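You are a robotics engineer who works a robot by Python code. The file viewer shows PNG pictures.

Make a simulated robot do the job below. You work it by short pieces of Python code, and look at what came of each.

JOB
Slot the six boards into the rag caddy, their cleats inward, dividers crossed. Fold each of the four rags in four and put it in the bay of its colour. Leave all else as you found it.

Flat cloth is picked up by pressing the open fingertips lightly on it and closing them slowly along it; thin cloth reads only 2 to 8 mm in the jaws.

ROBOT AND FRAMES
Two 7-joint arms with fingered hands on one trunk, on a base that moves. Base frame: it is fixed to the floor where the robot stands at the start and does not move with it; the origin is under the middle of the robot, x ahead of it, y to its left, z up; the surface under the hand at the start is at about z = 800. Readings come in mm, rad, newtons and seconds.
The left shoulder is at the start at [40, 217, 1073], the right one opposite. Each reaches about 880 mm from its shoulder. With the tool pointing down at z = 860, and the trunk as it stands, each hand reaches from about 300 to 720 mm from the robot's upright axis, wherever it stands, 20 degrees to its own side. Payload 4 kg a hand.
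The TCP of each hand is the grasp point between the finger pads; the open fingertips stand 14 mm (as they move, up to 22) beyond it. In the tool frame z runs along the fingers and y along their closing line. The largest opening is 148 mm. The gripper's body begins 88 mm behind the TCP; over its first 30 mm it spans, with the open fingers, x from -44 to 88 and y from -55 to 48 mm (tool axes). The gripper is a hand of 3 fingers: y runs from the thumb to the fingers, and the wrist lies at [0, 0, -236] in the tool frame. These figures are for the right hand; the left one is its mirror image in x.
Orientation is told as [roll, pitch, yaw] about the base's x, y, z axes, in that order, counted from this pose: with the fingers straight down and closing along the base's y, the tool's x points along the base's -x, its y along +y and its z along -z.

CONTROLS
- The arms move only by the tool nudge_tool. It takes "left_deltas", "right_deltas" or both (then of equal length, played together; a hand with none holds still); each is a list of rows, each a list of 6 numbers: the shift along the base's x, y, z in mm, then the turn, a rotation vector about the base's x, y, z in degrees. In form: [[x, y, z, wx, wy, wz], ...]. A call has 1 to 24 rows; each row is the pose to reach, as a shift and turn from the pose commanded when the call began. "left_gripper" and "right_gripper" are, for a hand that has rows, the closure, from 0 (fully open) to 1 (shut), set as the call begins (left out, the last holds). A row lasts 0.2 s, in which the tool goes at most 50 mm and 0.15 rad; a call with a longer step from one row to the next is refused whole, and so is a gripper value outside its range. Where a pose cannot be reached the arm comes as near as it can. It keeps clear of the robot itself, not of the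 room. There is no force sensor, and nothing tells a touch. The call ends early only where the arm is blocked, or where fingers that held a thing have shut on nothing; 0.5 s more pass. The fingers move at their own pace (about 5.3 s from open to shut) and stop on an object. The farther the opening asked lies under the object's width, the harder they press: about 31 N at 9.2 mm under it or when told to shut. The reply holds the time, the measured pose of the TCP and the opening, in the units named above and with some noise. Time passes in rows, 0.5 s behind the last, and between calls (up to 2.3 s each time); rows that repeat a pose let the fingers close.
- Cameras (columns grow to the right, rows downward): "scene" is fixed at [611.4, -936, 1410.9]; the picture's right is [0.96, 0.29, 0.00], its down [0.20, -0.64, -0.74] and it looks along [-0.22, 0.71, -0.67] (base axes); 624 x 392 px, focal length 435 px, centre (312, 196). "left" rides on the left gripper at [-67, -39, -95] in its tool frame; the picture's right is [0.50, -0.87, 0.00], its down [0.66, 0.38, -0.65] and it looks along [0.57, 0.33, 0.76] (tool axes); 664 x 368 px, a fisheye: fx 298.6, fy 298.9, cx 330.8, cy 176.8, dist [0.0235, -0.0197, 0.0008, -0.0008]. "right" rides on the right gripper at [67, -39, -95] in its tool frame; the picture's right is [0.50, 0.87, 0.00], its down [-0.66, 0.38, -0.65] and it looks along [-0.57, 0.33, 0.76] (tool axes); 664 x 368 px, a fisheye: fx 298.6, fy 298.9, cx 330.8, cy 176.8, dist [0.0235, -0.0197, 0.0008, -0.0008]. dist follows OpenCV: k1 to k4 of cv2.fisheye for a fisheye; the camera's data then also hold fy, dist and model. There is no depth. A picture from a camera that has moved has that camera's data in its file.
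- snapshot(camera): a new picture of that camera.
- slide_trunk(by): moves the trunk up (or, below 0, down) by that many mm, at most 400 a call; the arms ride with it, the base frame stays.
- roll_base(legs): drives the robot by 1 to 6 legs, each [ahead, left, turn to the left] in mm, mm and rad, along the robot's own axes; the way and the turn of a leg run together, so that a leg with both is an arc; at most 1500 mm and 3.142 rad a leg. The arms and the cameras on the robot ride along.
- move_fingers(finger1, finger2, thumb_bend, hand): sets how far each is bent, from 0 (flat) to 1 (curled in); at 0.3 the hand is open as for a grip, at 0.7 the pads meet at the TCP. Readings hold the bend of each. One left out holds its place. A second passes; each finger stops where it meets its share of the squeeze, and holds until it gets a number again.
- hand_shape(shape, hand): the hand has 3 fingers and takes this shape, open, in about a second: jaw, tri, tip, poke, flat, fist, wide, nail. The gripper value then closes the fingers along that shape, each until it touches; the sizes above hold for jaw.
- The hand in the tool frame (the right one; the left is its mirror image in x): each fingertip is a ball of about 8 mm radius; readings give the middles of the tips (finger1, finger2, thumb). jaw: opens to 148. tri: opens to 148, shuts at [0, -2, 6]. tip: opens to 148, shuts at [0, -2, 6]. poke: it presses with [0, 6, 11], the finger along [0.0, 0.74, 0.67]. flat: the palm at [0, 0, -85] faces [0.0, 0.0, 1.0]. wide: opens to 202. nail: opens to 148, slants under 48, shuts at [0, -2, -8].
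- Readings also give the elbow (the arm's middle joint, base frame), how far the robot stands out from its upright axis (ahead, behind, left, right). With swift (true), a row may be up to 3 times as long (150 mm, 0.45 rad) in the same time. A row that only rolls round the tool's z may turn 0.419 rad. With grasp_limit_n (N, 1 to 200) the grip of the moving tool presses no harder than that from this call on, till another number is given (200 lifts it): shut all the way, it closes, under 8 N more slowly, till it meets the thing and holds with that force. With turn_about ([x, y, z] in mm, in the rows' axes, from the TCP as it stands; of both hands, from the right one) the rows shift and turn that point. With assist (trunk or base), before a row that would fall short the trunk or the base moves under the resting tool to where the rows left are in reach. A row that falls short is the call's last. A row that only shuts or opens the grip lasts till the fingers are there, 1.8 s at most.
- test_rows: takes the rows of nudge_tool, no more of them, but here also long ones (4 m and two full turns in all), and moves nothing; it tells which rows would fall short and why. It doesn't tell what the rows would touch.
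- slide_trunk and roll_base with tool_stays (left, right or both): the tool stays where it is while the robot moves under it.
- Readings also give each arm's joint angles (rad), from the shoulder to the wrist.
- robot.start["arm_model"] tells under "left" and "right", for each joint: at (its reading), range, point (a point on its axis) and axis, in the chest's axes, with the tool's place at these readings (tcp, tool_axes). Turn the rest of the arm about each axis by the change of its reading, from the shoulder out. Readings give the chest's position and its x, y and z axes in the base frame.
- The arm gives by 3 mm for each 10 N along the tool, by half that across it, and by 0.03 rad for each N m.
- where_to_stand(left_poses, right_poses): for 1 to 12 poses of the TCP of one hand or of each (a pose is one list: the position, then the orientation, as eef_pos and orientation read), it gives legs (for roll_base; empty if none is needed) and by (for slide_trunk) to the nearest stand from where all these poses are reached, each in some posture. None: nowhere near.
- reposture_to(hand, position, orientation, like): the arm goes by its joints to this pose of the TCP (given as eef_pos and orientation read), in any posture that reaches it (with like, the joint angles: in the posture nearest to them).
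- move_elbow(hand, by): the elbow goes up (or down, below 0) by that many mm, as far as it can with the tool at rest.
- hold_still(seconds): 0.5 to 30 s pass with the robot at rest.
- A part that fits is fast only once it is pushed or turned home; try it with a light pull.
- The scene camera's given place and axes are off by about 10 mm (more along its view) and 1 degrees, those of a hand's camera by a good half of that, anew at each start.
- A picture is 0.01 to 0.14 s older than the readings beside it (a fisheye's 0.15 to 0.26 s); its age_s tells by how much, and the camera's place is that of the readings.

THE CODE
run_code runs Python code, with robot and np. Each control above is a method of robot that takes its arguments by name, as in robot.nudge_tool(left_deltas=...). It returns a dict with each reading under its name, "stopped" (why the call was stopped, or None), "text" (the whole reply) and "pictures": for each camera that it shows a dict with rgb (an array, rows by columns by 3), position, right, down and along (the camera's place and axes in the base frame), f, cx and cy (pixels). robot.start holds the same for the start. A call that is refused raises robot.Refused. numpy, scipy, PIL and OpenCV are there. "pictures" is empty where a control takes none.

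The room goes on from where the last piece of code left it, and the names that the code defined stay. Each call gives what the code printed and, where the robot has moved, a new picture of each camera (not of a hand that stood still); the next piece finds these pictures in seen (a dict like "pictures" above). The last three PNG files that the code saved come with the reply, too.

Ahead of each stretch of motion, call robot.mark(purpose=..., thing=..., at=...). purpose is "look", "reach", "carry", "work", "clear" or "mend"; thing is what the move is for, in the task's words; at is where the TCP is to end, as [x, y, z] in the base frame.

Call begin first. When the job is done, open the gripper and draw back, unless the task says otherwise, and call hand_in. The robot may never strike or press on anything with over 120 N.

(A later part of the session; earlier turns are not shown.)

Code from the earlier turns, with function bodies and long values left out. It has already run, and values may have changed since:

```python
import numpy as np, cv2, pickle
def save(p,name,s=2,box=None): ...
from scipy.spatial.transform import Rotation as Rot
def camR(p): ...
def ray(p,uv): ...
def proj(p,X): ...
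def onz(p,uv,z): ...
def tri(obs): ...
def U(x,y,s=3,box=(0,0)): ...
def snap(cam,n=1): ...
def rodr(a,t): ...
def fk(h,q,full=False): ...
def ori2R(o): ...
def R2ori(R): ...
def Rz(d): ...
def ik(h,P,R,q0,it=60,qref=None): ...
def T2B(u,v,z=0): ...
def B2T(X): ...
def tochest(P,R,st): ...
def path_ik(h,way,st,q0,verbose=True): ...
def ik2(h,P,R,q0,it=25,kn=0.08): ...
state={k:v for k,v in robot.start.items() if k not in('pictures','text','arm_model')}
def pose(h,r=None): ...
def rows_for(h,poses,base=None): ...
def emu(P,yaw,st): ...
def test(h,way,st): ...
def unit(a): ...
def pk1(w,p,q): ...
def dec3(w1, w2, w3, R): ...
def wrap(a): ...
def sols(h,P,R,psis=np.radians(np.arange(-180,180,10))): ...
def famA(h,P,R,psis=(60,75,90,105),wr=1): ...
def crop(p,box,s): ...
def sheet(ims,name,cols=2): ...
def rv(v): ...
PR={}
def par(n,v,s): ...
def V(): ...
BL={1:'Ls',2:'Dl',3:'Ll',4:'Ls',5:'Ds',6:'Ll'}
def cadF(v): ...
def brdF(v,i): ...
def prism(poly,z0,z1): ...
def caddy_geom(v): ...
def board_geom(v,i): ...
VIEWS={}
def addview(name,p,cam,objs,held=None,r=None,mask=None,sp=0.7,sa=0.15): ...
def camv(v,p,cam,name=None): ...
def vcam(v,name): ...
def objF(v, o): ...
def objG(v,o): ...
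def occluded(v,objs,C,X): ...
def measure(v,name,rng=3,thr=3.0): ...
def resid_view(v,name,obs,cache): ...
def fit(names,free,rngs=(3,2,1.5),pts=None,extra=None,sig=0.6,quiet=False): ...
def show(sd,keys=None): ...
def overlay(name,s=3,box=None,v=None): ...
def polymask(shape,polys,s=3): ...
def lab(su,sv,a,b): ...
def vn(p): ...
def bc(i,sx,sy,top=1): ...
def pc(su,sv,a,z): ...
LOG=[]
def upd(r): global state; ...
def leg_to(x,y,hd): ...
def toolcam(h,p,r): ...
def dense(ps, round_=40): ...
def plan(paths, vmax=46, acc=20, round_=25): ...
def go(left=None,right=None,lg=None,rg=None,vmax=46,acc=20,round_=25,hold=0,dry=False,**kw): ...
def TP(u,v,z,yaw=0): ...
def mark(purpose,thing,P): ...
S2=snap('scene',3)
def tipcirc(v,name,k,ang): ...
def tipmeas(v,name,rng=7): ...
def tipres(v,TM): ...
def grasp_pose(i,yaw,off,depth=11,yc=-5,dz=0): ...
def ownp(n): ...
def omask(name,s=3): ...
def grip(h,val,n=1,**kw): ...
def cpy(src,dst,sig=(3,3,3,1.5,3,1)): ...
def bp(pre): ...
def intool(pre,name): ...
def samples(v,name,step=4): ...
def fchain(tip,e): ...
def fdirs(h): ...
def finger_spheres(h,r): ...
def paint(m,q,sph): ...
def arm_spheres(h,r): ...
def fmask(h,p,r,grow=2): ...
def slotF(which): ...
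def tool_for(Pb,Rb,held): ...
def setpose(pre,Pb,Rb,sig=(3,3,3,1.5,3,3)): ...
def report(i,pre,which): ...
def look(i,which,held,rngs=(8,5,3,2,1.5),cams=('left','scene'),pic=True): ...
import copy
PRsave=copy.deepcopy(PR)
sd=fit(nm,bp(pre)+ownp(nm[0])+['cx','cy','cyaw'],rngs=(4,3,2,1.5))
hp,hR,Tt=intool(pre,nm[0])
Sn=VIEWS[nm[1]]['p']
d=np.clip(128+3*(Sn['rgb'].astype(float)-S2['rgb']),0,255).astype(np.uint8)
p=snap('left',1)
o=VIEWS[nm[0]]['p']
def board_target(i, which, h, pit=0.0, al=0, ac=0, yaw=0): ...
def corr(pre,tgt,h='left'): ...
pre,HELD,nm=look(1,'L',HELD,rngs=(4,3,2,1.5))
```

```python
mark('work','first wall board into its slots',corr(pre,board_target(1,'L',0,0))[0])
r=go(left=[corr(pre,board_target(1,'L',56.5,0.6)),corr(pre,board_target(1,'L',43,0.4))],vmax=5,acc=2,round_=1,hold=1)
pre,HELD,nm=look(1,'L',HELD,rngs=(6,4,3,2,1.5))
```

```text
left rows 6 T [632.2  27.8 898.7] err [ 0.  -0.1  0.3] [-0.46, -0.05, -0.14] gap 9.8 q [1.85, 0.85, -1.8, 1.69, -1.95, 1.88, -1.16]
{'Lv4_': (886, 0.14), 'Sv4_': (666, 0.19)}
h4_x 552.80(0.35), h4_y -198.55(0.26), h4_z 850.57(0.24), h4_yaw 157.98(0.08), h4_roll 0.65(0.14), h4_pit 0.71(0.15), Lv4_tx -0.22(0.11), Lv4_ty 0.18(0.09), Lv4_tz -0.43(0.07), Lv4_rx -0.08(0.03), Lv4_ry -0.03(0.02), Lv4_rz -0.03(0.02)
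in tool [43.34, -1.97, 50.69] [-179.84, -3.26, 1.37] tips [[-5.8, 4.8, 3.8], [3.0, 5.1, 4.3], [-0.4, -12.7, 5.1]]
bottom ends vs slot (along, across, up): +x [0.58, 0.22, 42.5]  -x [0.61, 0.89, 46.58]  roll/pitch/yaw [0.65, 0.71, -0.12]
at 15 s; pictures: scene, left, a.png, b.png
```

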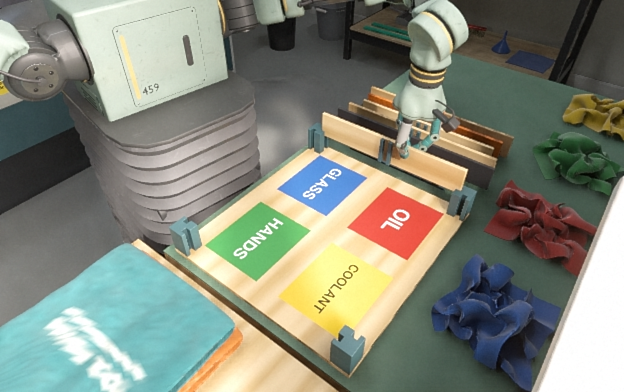

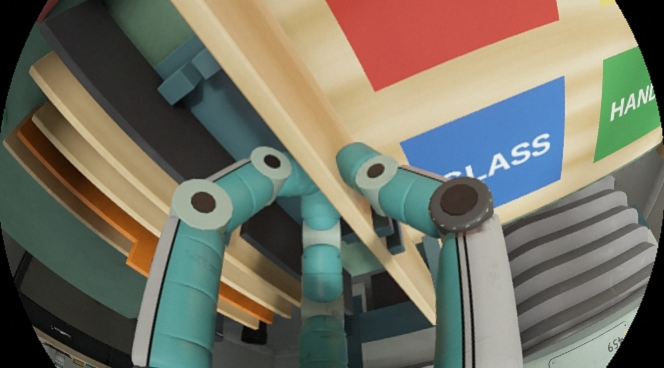

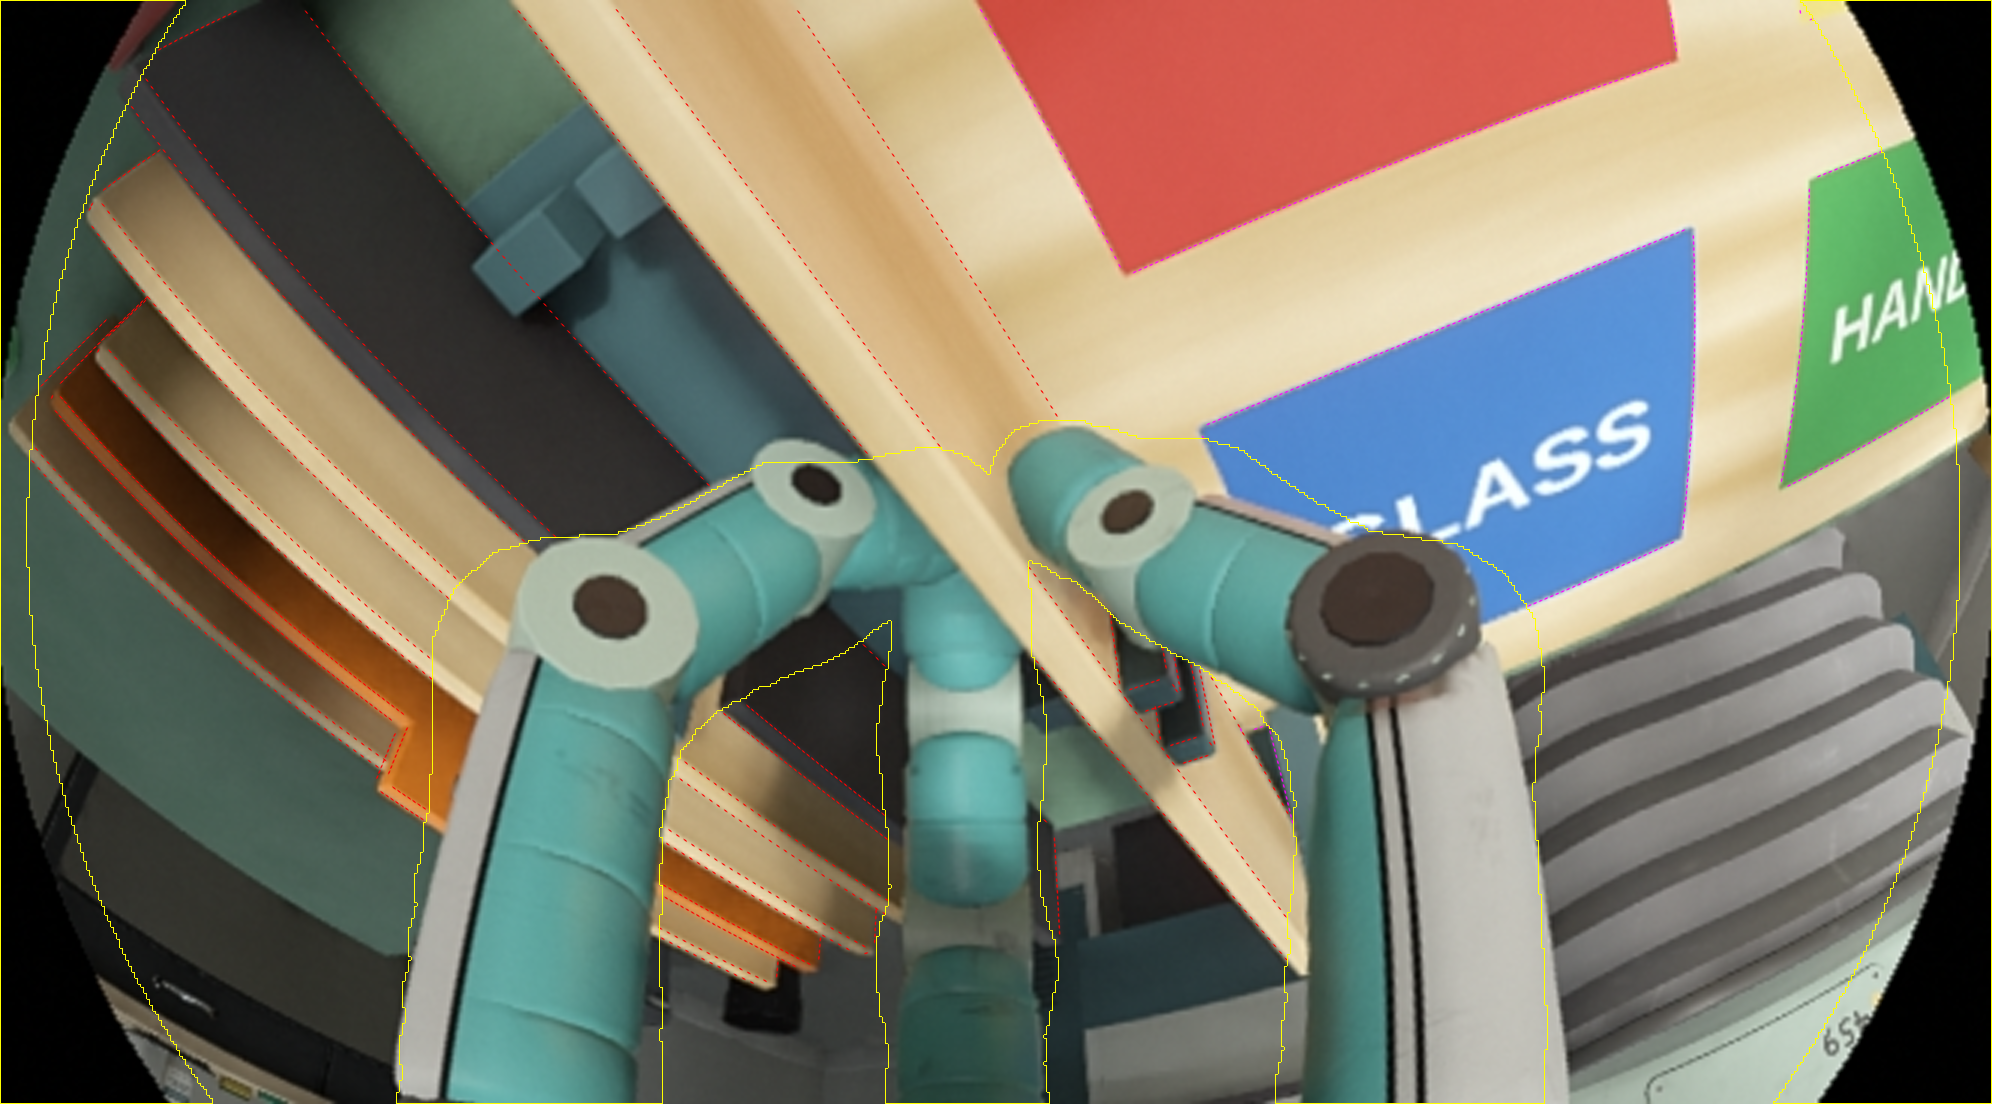

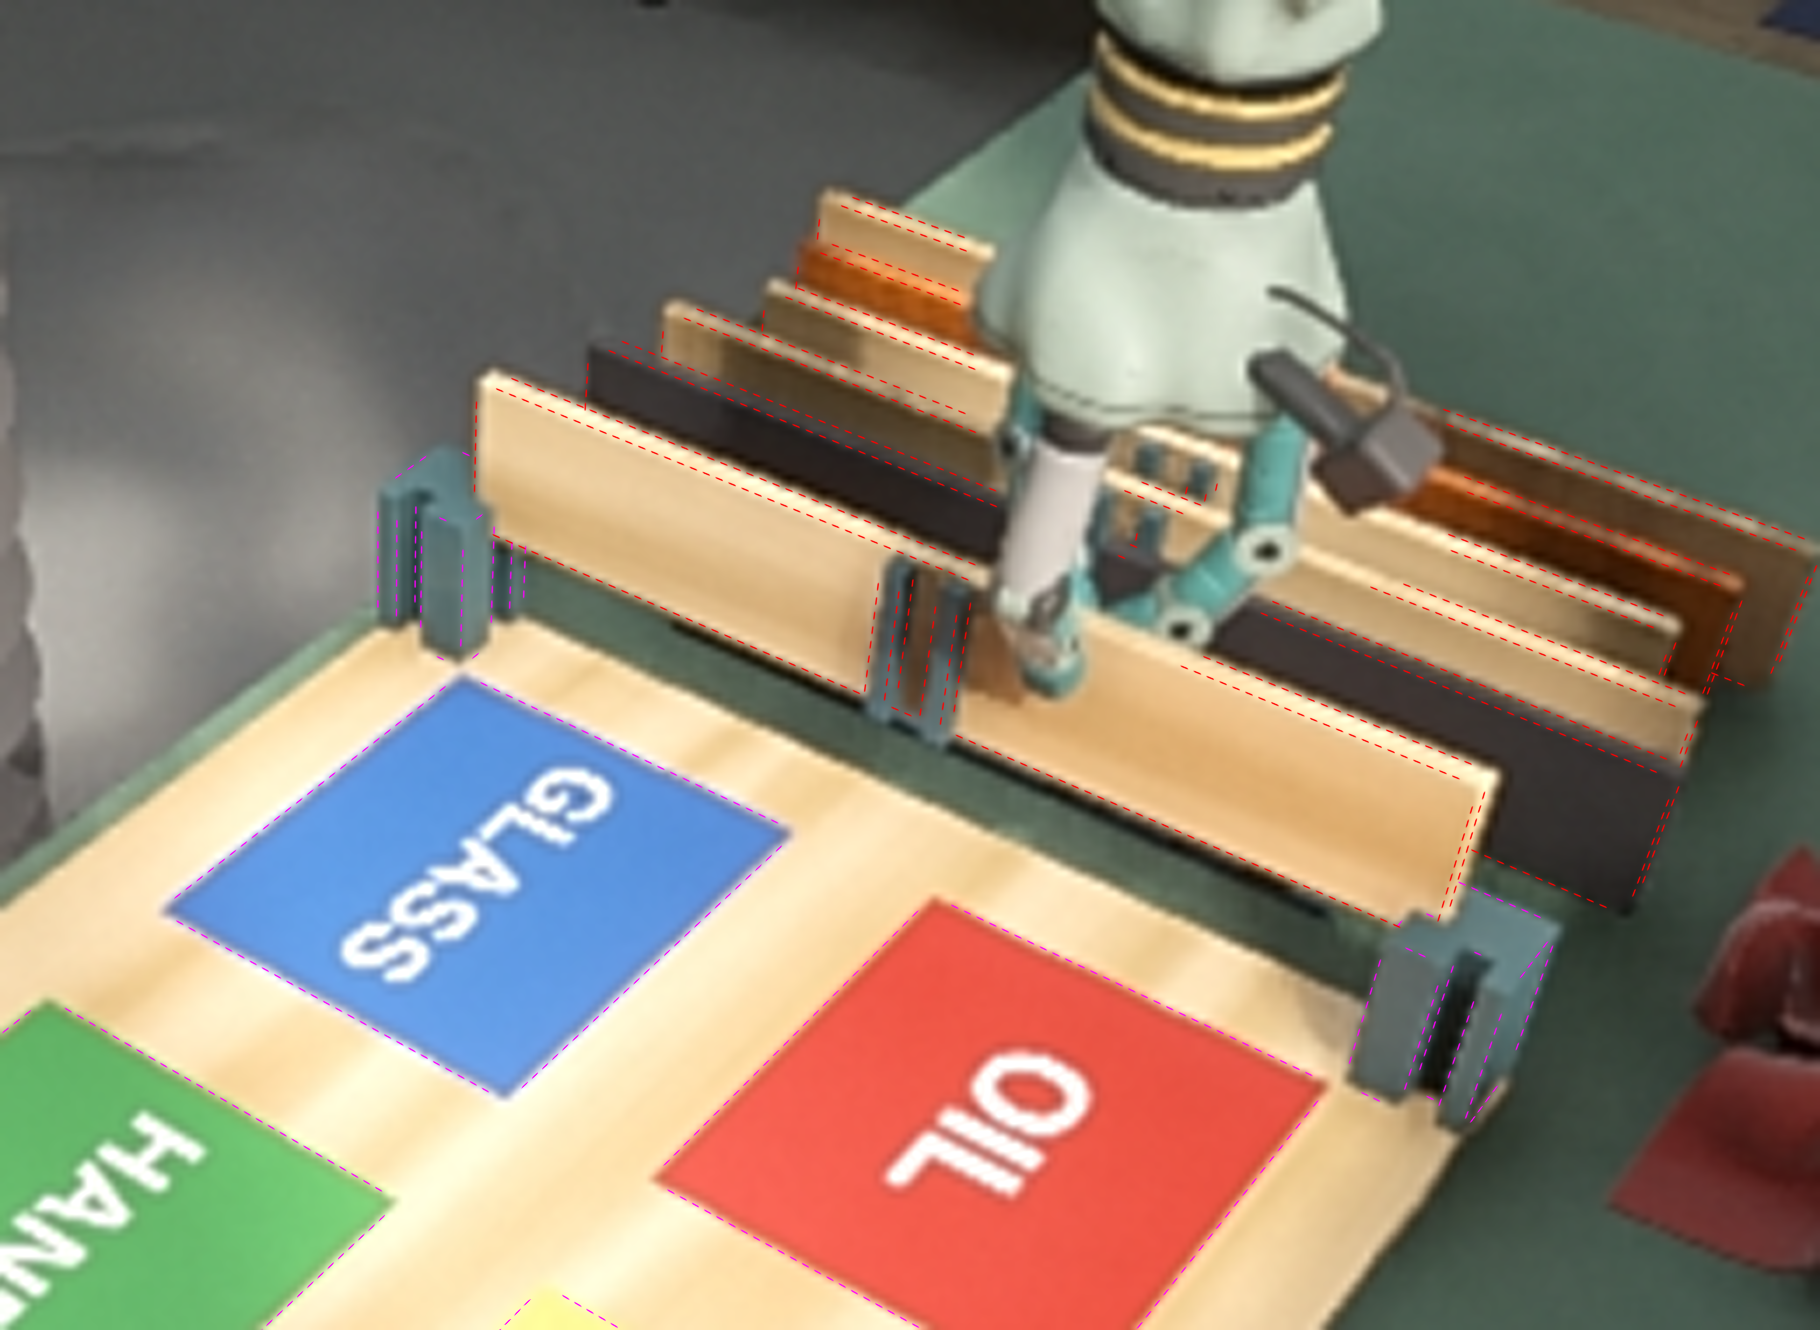

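```python
r=go(left=[corr(pre,board_target(1,'L',-2.5,0))],vmax=14,acc=5,hold=1)
pre,HELD,nm=look(1,'L',HELD,rngs=(6,4,3,2,1.5),pic=False)
```

```text
left rows 7 T [633.1  28.  853.9] err [-0.2  0.1  2.8] [0.08, -0.16, -0.16] gap 9.8 q [1.76, 0.84, -1.81, 1.69, -1.98, 1.81, -1.12]
{'Lv5_': (821, 0.15), 'Sv5_': (682, 0.19)}
h5_x 553.30(0.40), h5_y -198.41(0.28), h5_z 807.13(0.27), h5_yaw 158.22(0.10), h5_roll -0.37(0.12), h5_pit -0.03(0.18), Lv5_tx 0.23(0.09), Lv5_ty 0.05(0.08), Lv5_tz -0.49(0.08), Lv5_rx -0.28(0.03), Lv5_ry -0.02(0.02), Lv5_rz -0.03(0.02)
in tool [42.86, -2.24, 50.12] [-179.98, -3.29, 1.09] tips [[-5.8, 4.8, 3.8], [3.0, 5.1, 4.3], [0.6, -12.4, 4.7]]
bottom ends vs slot (along, across, up): +x [0.18, 0.6, 1.19]  -x [0.18, -0.12, 1.02]  roll/pitch/yaw [-0.37, -0.03, 0.13]
at 16 s; pictures: scene, left
```

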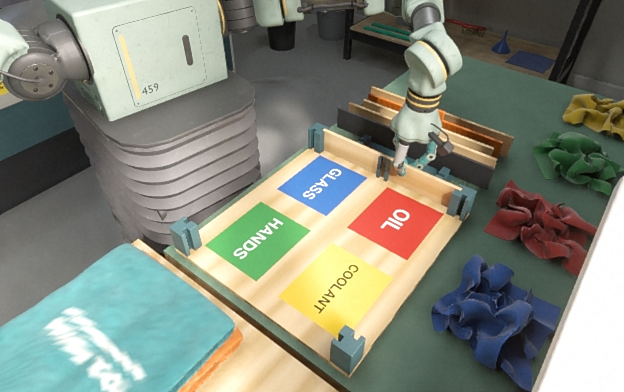

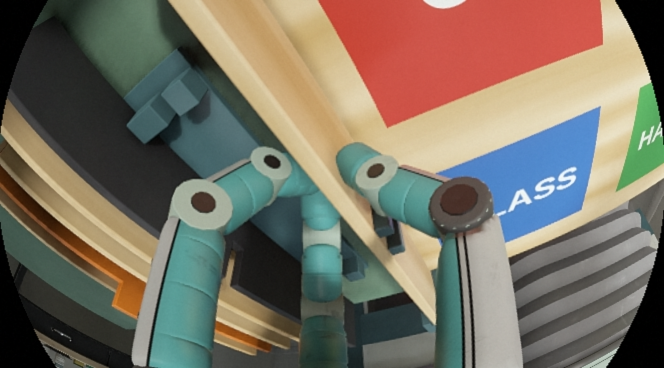

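```python
z0=state['left_eef_pos'][2]
r=upd(robot.nudge_tool(left_deltas=[[0,0,3,0,0,0],[0,0,5.5,0,0,0]])); print(state['left_eef_pos'][2]-z0,state['left_fingertips'])
pre2,H2,nm2=look(1,'L',HELD,rngs=(4,3,2,1.5),pic=False)
```

```text
2.1000000000000227 [[-5.8, 4.8, 3.8], [3.0, 5.1, 4.3], [0.6, -12.4, 4.7]]
{'Lv6_': (824, 0.17), 'Sv6_': (663, 0.19)}
h6_x 554.69(0.40), h6_y -198.90(0.28), h6_z 808.59(0.28), h6_yaw 158.25(0.11), h6_roll -0.62(0.13), h6_pit -1.11(0.20), Lv6_tx -0.40(0.09), Lv6_ty -1.61(0.08), Lv6_tz 1.08(0.07), Lv6_rx -0.08(0.03), Lv6_ry 0.02(0.02), Lv6_rz -0.05(0.02)
in tool [41.87, -2.61, 48.17] [179.78, -2.28, 0.98] tips [[-5.8, 4.8, 3.8], [3.0, 5.1, 4.3], [0.6, -12.4, 4.7]]
bottom ends vs slot (along, across, up): +x [-1.32, 0.64, 5.77]  -x [-1.26, -0.29, -0.65]  roll/pitch/yaw [-0.62, -1.11, 0.16]
at 17 s; pictures: scene
```

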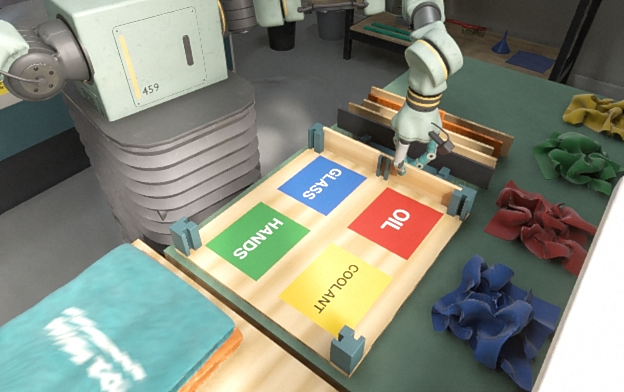

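```python
r=upd(robot.nudge_tool(left_deltas=[[0,0,-4,0,0,0],[0,0,-7.5,0,0,0],[0,0,-10,0,0,0]])); print(state['left_eef_pos'][2]-z0,state['left_fingertips'])
r=upd(robot.nudge_tool(left_deltas=[[0,0,5,0,0,0],[0,0,9,0,0,0],[0,0,11,0,0,0],[0,0,11,0,0,0]])); print(state['left_eef_pos'][2]-z0,state['left_fingertips'])
pre2,H2,nm2=look(1,'L',HELD,rngs=(4,3,2,1.5),pic=False)
```

```text
-0.5 [[-6.2, 5.5, 1.2], [3.0, 5.1, 4.3], [0.6, -12.4, 4.7]]
3.2000000000000455 [[-5.9, 4.7, 3.0], [3.0, 5.1, 4.3], [0.6, -12.4, 4.7]]
{'Lv7_': (820, 0.17), 'Sv7_': (658, 0.2)}
h7_x 555.19(0.45), h7_y -198.91(0.33), h7_z 809.65(0.35), h7_yaw 158.24(0.12), h7_roll -0.62(0.13), h7_pit -1.51(0.24), Lv7_tx -0.35(0.09), Lv7_ty -1.95(0.08), Lv7_tz 1.43(0.08), Lv7_rx -0.09(0.03), Lv7_ry 0.00(0.02), Lv7_rz -0.05(0.02)
in tool [41.33, -2.54, 47.71] [179.68, -1.89, 0.99] tips [[-5.9, 4.7, 3.0], [3.0, 5.1, 4.3], [0.6, -12.4, 4.7]]
bottom ends vs slot (along, across, up): +x [-1.82, 0.42, 7.97]  -x [-1.7, -0.41, -0.72]  roll/pitch/yaw [-0.62, -1.51, 0.14]
at 19 s; pictures: scene
```

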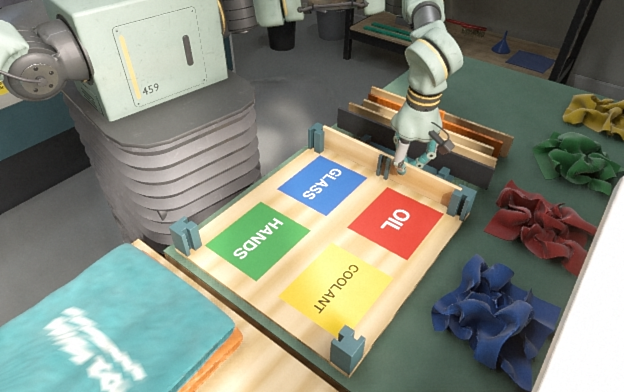

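```python
for n in('Lv5_','Lv6_','Lv7_'): print(VIEWS[n]['p']['position'],VIEWS[n]['p']['age_s'],VIEWS[n]['r']['left_eef_pos'],VIEWS[n]['r']['left_orientation'])
def diffim(a,b,g=3): return np.clip(128+g*(a['rgb'].astype(float)*b['rgb'].mean()/a['rgb'].mean()-b['rgb']),0,255).astype(np.uint8)
Ln=snap('left',2);Sn=snap('scene',3)
sheet([cv2.resize(diffim(VIEWS['Lv7_']['p'],VIEWS['Lv5_']['p']),None,fx=1.5,fy=1.5),cv2.resize(diffim(Ln,VIEWS['Lv7_']['p']),None,fx=1.5,fy=1.5)],'a.png')
save(diffim(Sn,VIEWS['Sv5_']['p']),'b.png',3)
sheet([crop(VIEWS['Sv5_']['p'],(295,110,365,180),12),crop(Sn,(295,110,365,180),12),crop(VIEWS['Sv5_']['p'],(425,160,495,230),12),crop(Sn,(425,160,495,230),12)],'c.png')
```

```text
[ 650.7 -275.2  943.8] 0.212 [596.9, -212.8, 853.9] [0.005, 0.054, -0.361]
[ 650.6 -275.2  945.6] 0.215 [596.8, -212.6, 856.0] [0.007, 0.058, -0.363]
[ 650.7 -275.   946.6] 0.207 [596.8, -212.4, 857.1] [0.005, 0.058, -0.363]
at 19 s; pictures: a.png, b.png, c.png
```

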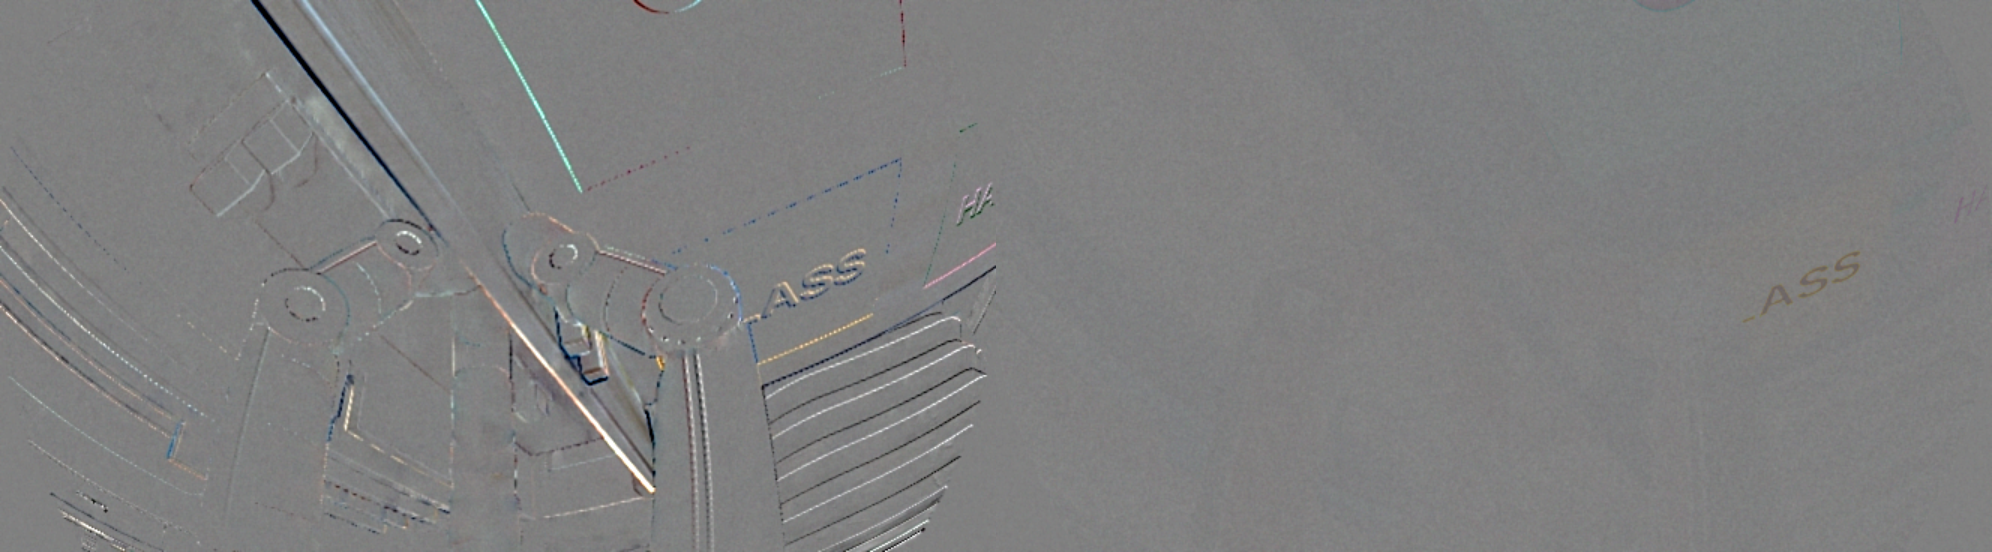

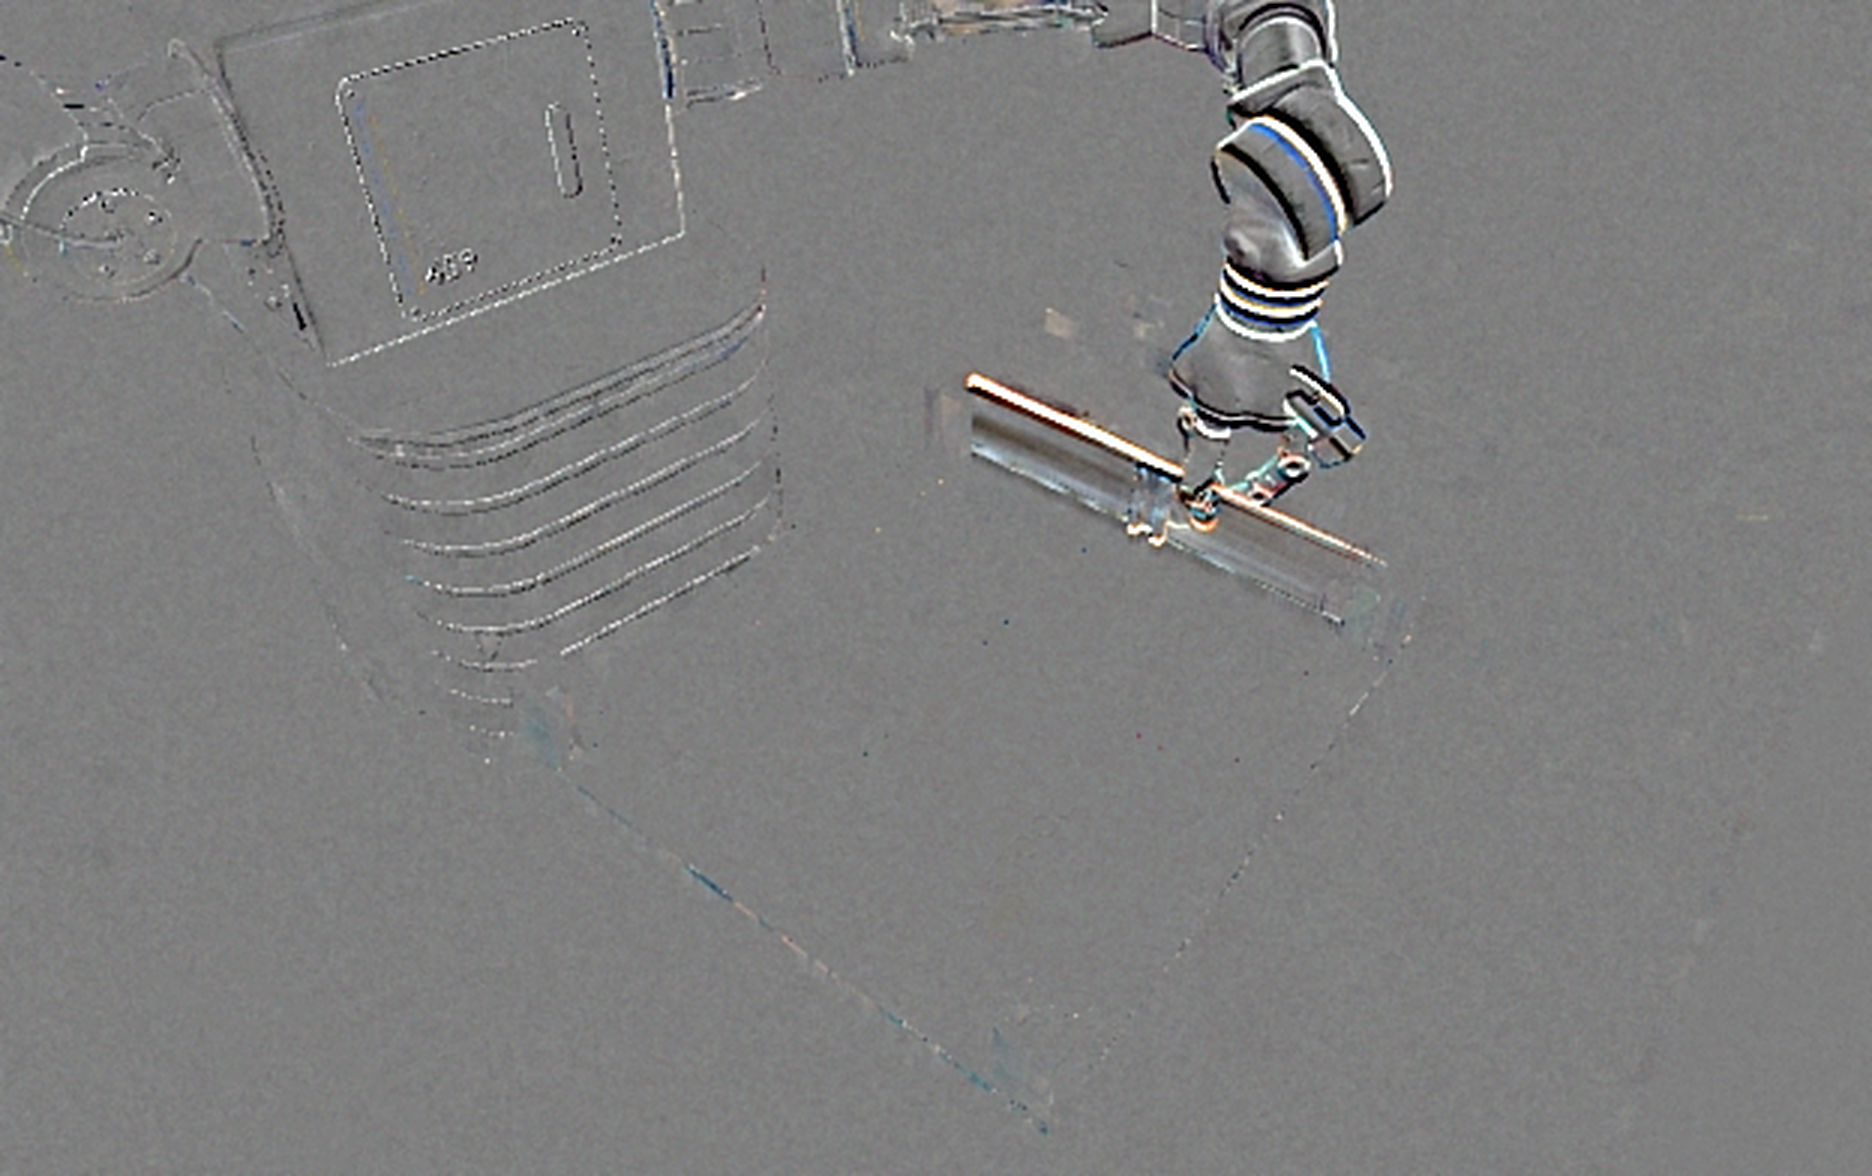

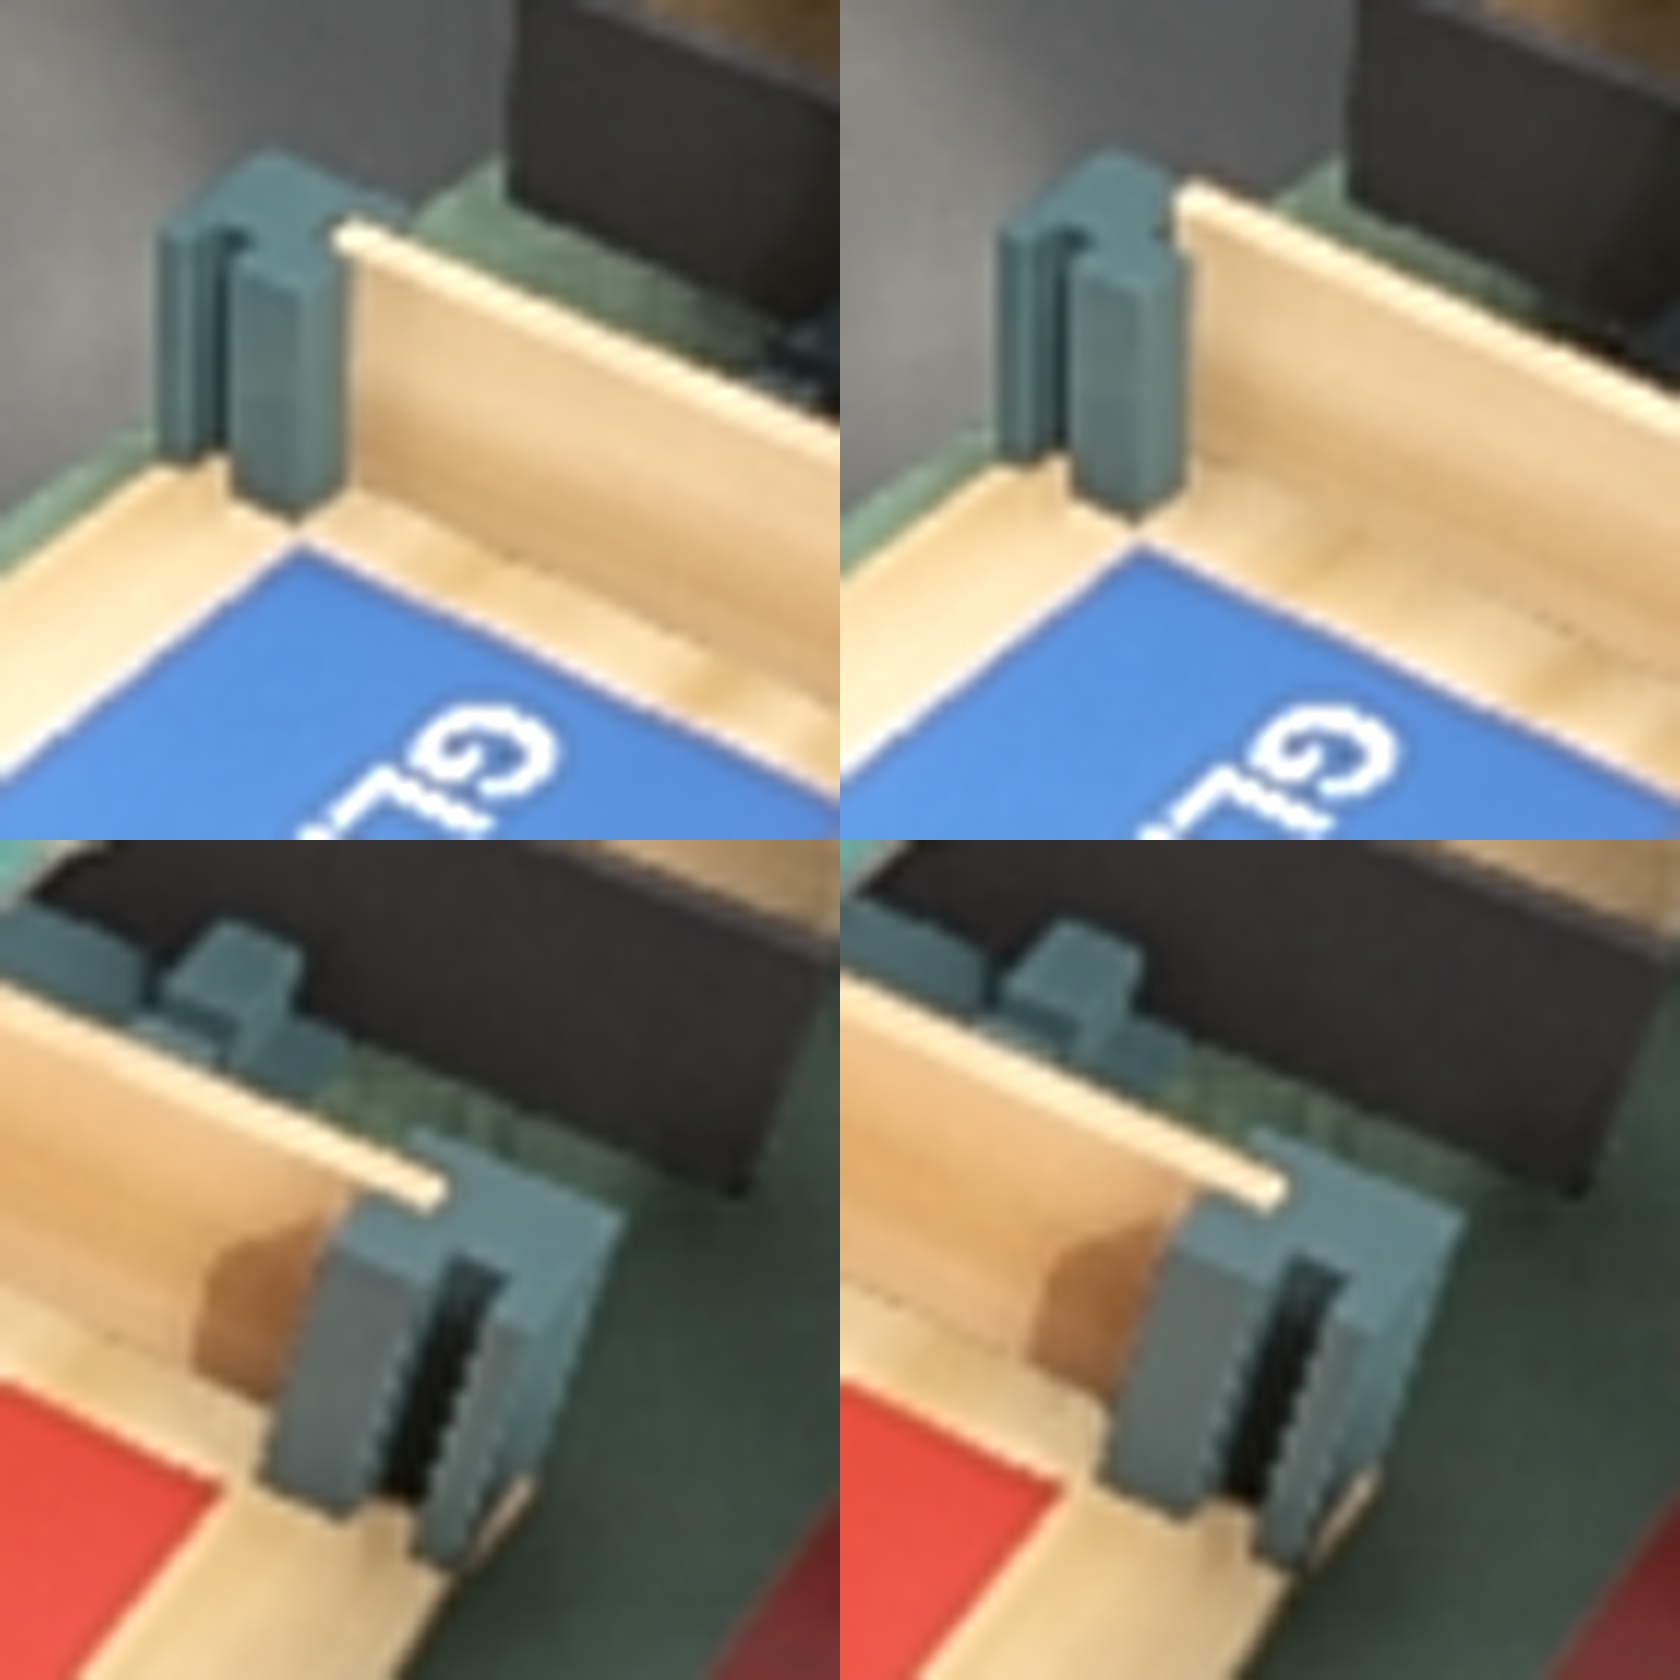

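```python
r=upd(robot.hold_still(seconds=0.5)); print(state['left_eef_pos'],state['left_orientation'],state['time'])
pre2,H2,nm2=look(1,'L',H2,rngs=(6,4,3,2,1.5),pic=False)
print([ (l['time'],l['left_eef_pos'],l['chest position']) for l in LOG[-7:]])
```

```text
[596.8, -212.4, 857.2] [0.005, 0.058, -0.361] 19.4
{'Lv8_': (826, 0.15), 'Sv8_': (665, 0.18)}
h8_x 553.30(0.36), h8_y -197.51(0.25), h8_z 810.75(0.26), h8_yaw 157.83(0.09), h8_roll -0.52(0.12), h8_pit -1.48(0.17), Lv8_tx -0.13(0.09), Lv8_ty -0.56(0.08), Lv8_tz 0.40(0.08), Lv8_rx -0.08(0.03), Lv8_ry -0.02(0.02), Lv8_rz -0.04(0.02)
in tool [43.26, -1.87, 48.52] [179.76, -1.9, 1.49] tips [[-5.9, 4.7, 3.0], [3.0, 5.1, 4.3], [0.6, -12.4, 4.7]]
bottom ends vs slot (along, across, up): +x [0.46, -1.33, 8.97]  -x [0.58, 0.15, 0.47]  roll/pitch/yaw [-0.52, -1.48, -0.26]
[(13.4, [596.1, -212.0, 913.6], [24.1, -190.1, 1072.5]), (14.8, [596.0, -212.6, 898.7], [24.1, -190.1, 1072.4]), (16.2, [596.9, -212.8, 853.9], [23.2, -189.8, 1072.5]), (17.0, [596.8, -212.6, 856.0], [23.9, -190.0, 1072.4]), (17.9, [597.0, -212.6, 853.4], [22.3, -189.6, 1072.6]), (18.9, [596.8, -212.4, 857.1], [23.7, -190.0, 1072.4]), (19.4, [596.8, -212.4, 857.2], [23.8, -190.1, 1072.4])]
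at 19 s; pictures: scene
```

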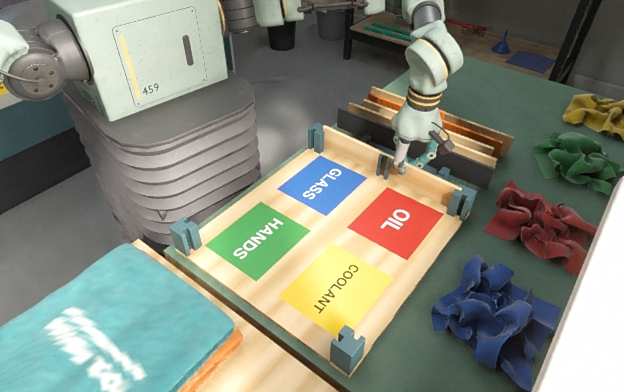

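```python
r=upd(robot.nudge_tool(left_deltas=[[0,0,2.5,0,0,0],[0,0,5,0,0,0]])); r=upd(robot.hold_still(seconds=0.5)); print(state['left_eef_pos'][2]-z0,state['left_fingertips'])
pre2,H2,nm2=look(1,'L',H2,rngs=(6,4,3,2,1.5),pic=False)
```

```text
8.399999999999977 [[-5.9, 4.7, 3.0], [3.0, 5.1, 4.3], [0.6, -12.4, 4.7]]
{'Lv9_': (847, 0.15), 'Sv9_': (666, 0.18)}
h9_x 551.76(0.35), h9_y -197.63(0.24), h9_z 817.25(0.24), h9_yaw 158.06(0.09), h9_roll -0.58(0.11), h9_pit -3.16(0.17), Lv9_tx -0.12(0.09), Lv9_ty -0.48(0.08), Lv9_tz 0.29(0.08), Lv9_rx -0.06(0.03), Lv9_ry -0.02(0.02), Lv9_rz -0.03(0.02)
in tool [44.42, -1.7, 47.5] [179.77, -0.49, 1.72] tips [[-5.9, 4.7, 3.0], [3.0, 5.1, 4.3], [0.6, -12.4, 4.7]]
bottom ends vs slot (along, across, up): +x [1.65, 0.0, 20.33]  -x [2.15, 0.17, 2.12]  roll/pitch/yaw [-0.58, -3.16, -0.03]
at 21 s; pictures: scene, left
```

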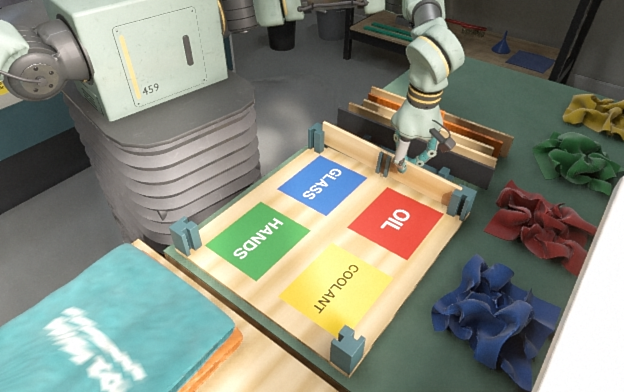

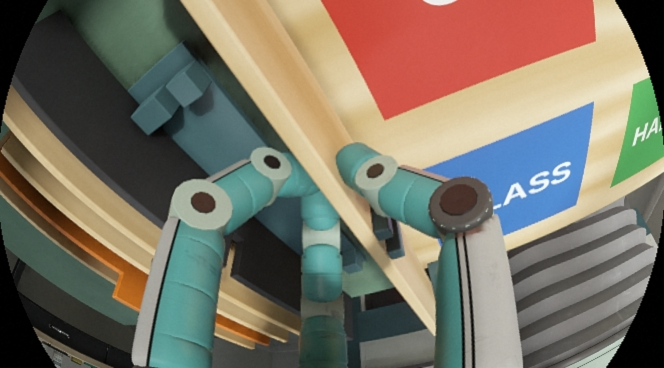

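```python
r=upd(robot.nudge_tool(left_deltas=[[0,0,-4,0,0,0],[0,0,-8,0,0,0],[0,0,-10.5,0,0,0],[0,0,-11.5,0,0,0]])); print(state['left_eef_pos'][2]-z0,state['left_fingertips'])
mark('clear','first wall board',pose('left')[0]+[0,0,60])
r=upd(robot.nudge_tool(left_deltas=[[0,0,1.5,0,0,0],[0,0,2.5,0,0,0],[0,0,2.5,0,0,0]],left_gripper=0.83)); print(state['left_finger_gap'],state['left_fingertips'])
r=upd(robot.hold_still(seconds=0.5))
pre2,H2,nm2=look(1,'L',HELD,rngs=(8,6,4,3,2,1.5),pic=True)
```

```text
0.0 [[-5.9, 4.7, 3.0], [3.0, 5.1, 4.3], [0.6, -12.4, 4.7]]
25.9 [[-15.9, 9.7, 4.8], [16.4, 10.9, 5.3], [-0.9, -21.2, 5.5]]
{'Lv10_': (876, 0.16), 'Sv10_': (675, 0.18)}
h10_x 553.95(0.35), h10_y -198.39(0.24), h10_z 806.56(0.23), h10_yaw 158.02(0.07), h10_roll -0.33(0.12), h10_pit -0.03(0.13), Lv10_tx -0.13(0.08), Lv10_ty -0.60(0.08), Lv10_tz 0.40(0.07), Lv10_rx -0.09(0.03), Lv10_ry 0.01(0.02), Lv10_rz -0.05(0.02)
in tool [42.81, -1.78, 48.82] [-179.97, -3.43, 1.78] tips [[-17.1, 10.4, 6.5], [17.8, 11.5, 6.9], [-0.9, -21.2, 5.5]]
bottom ends vs slot (along, across, up): +x [-0.41, -0.24, 0.62]  -x [-0.41, 0.19, 0.44]  roll/pitch/yaw [-0.33, -0.03, -0.08]
at 23 s; pictures: scene, left, a.png, b.png
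```

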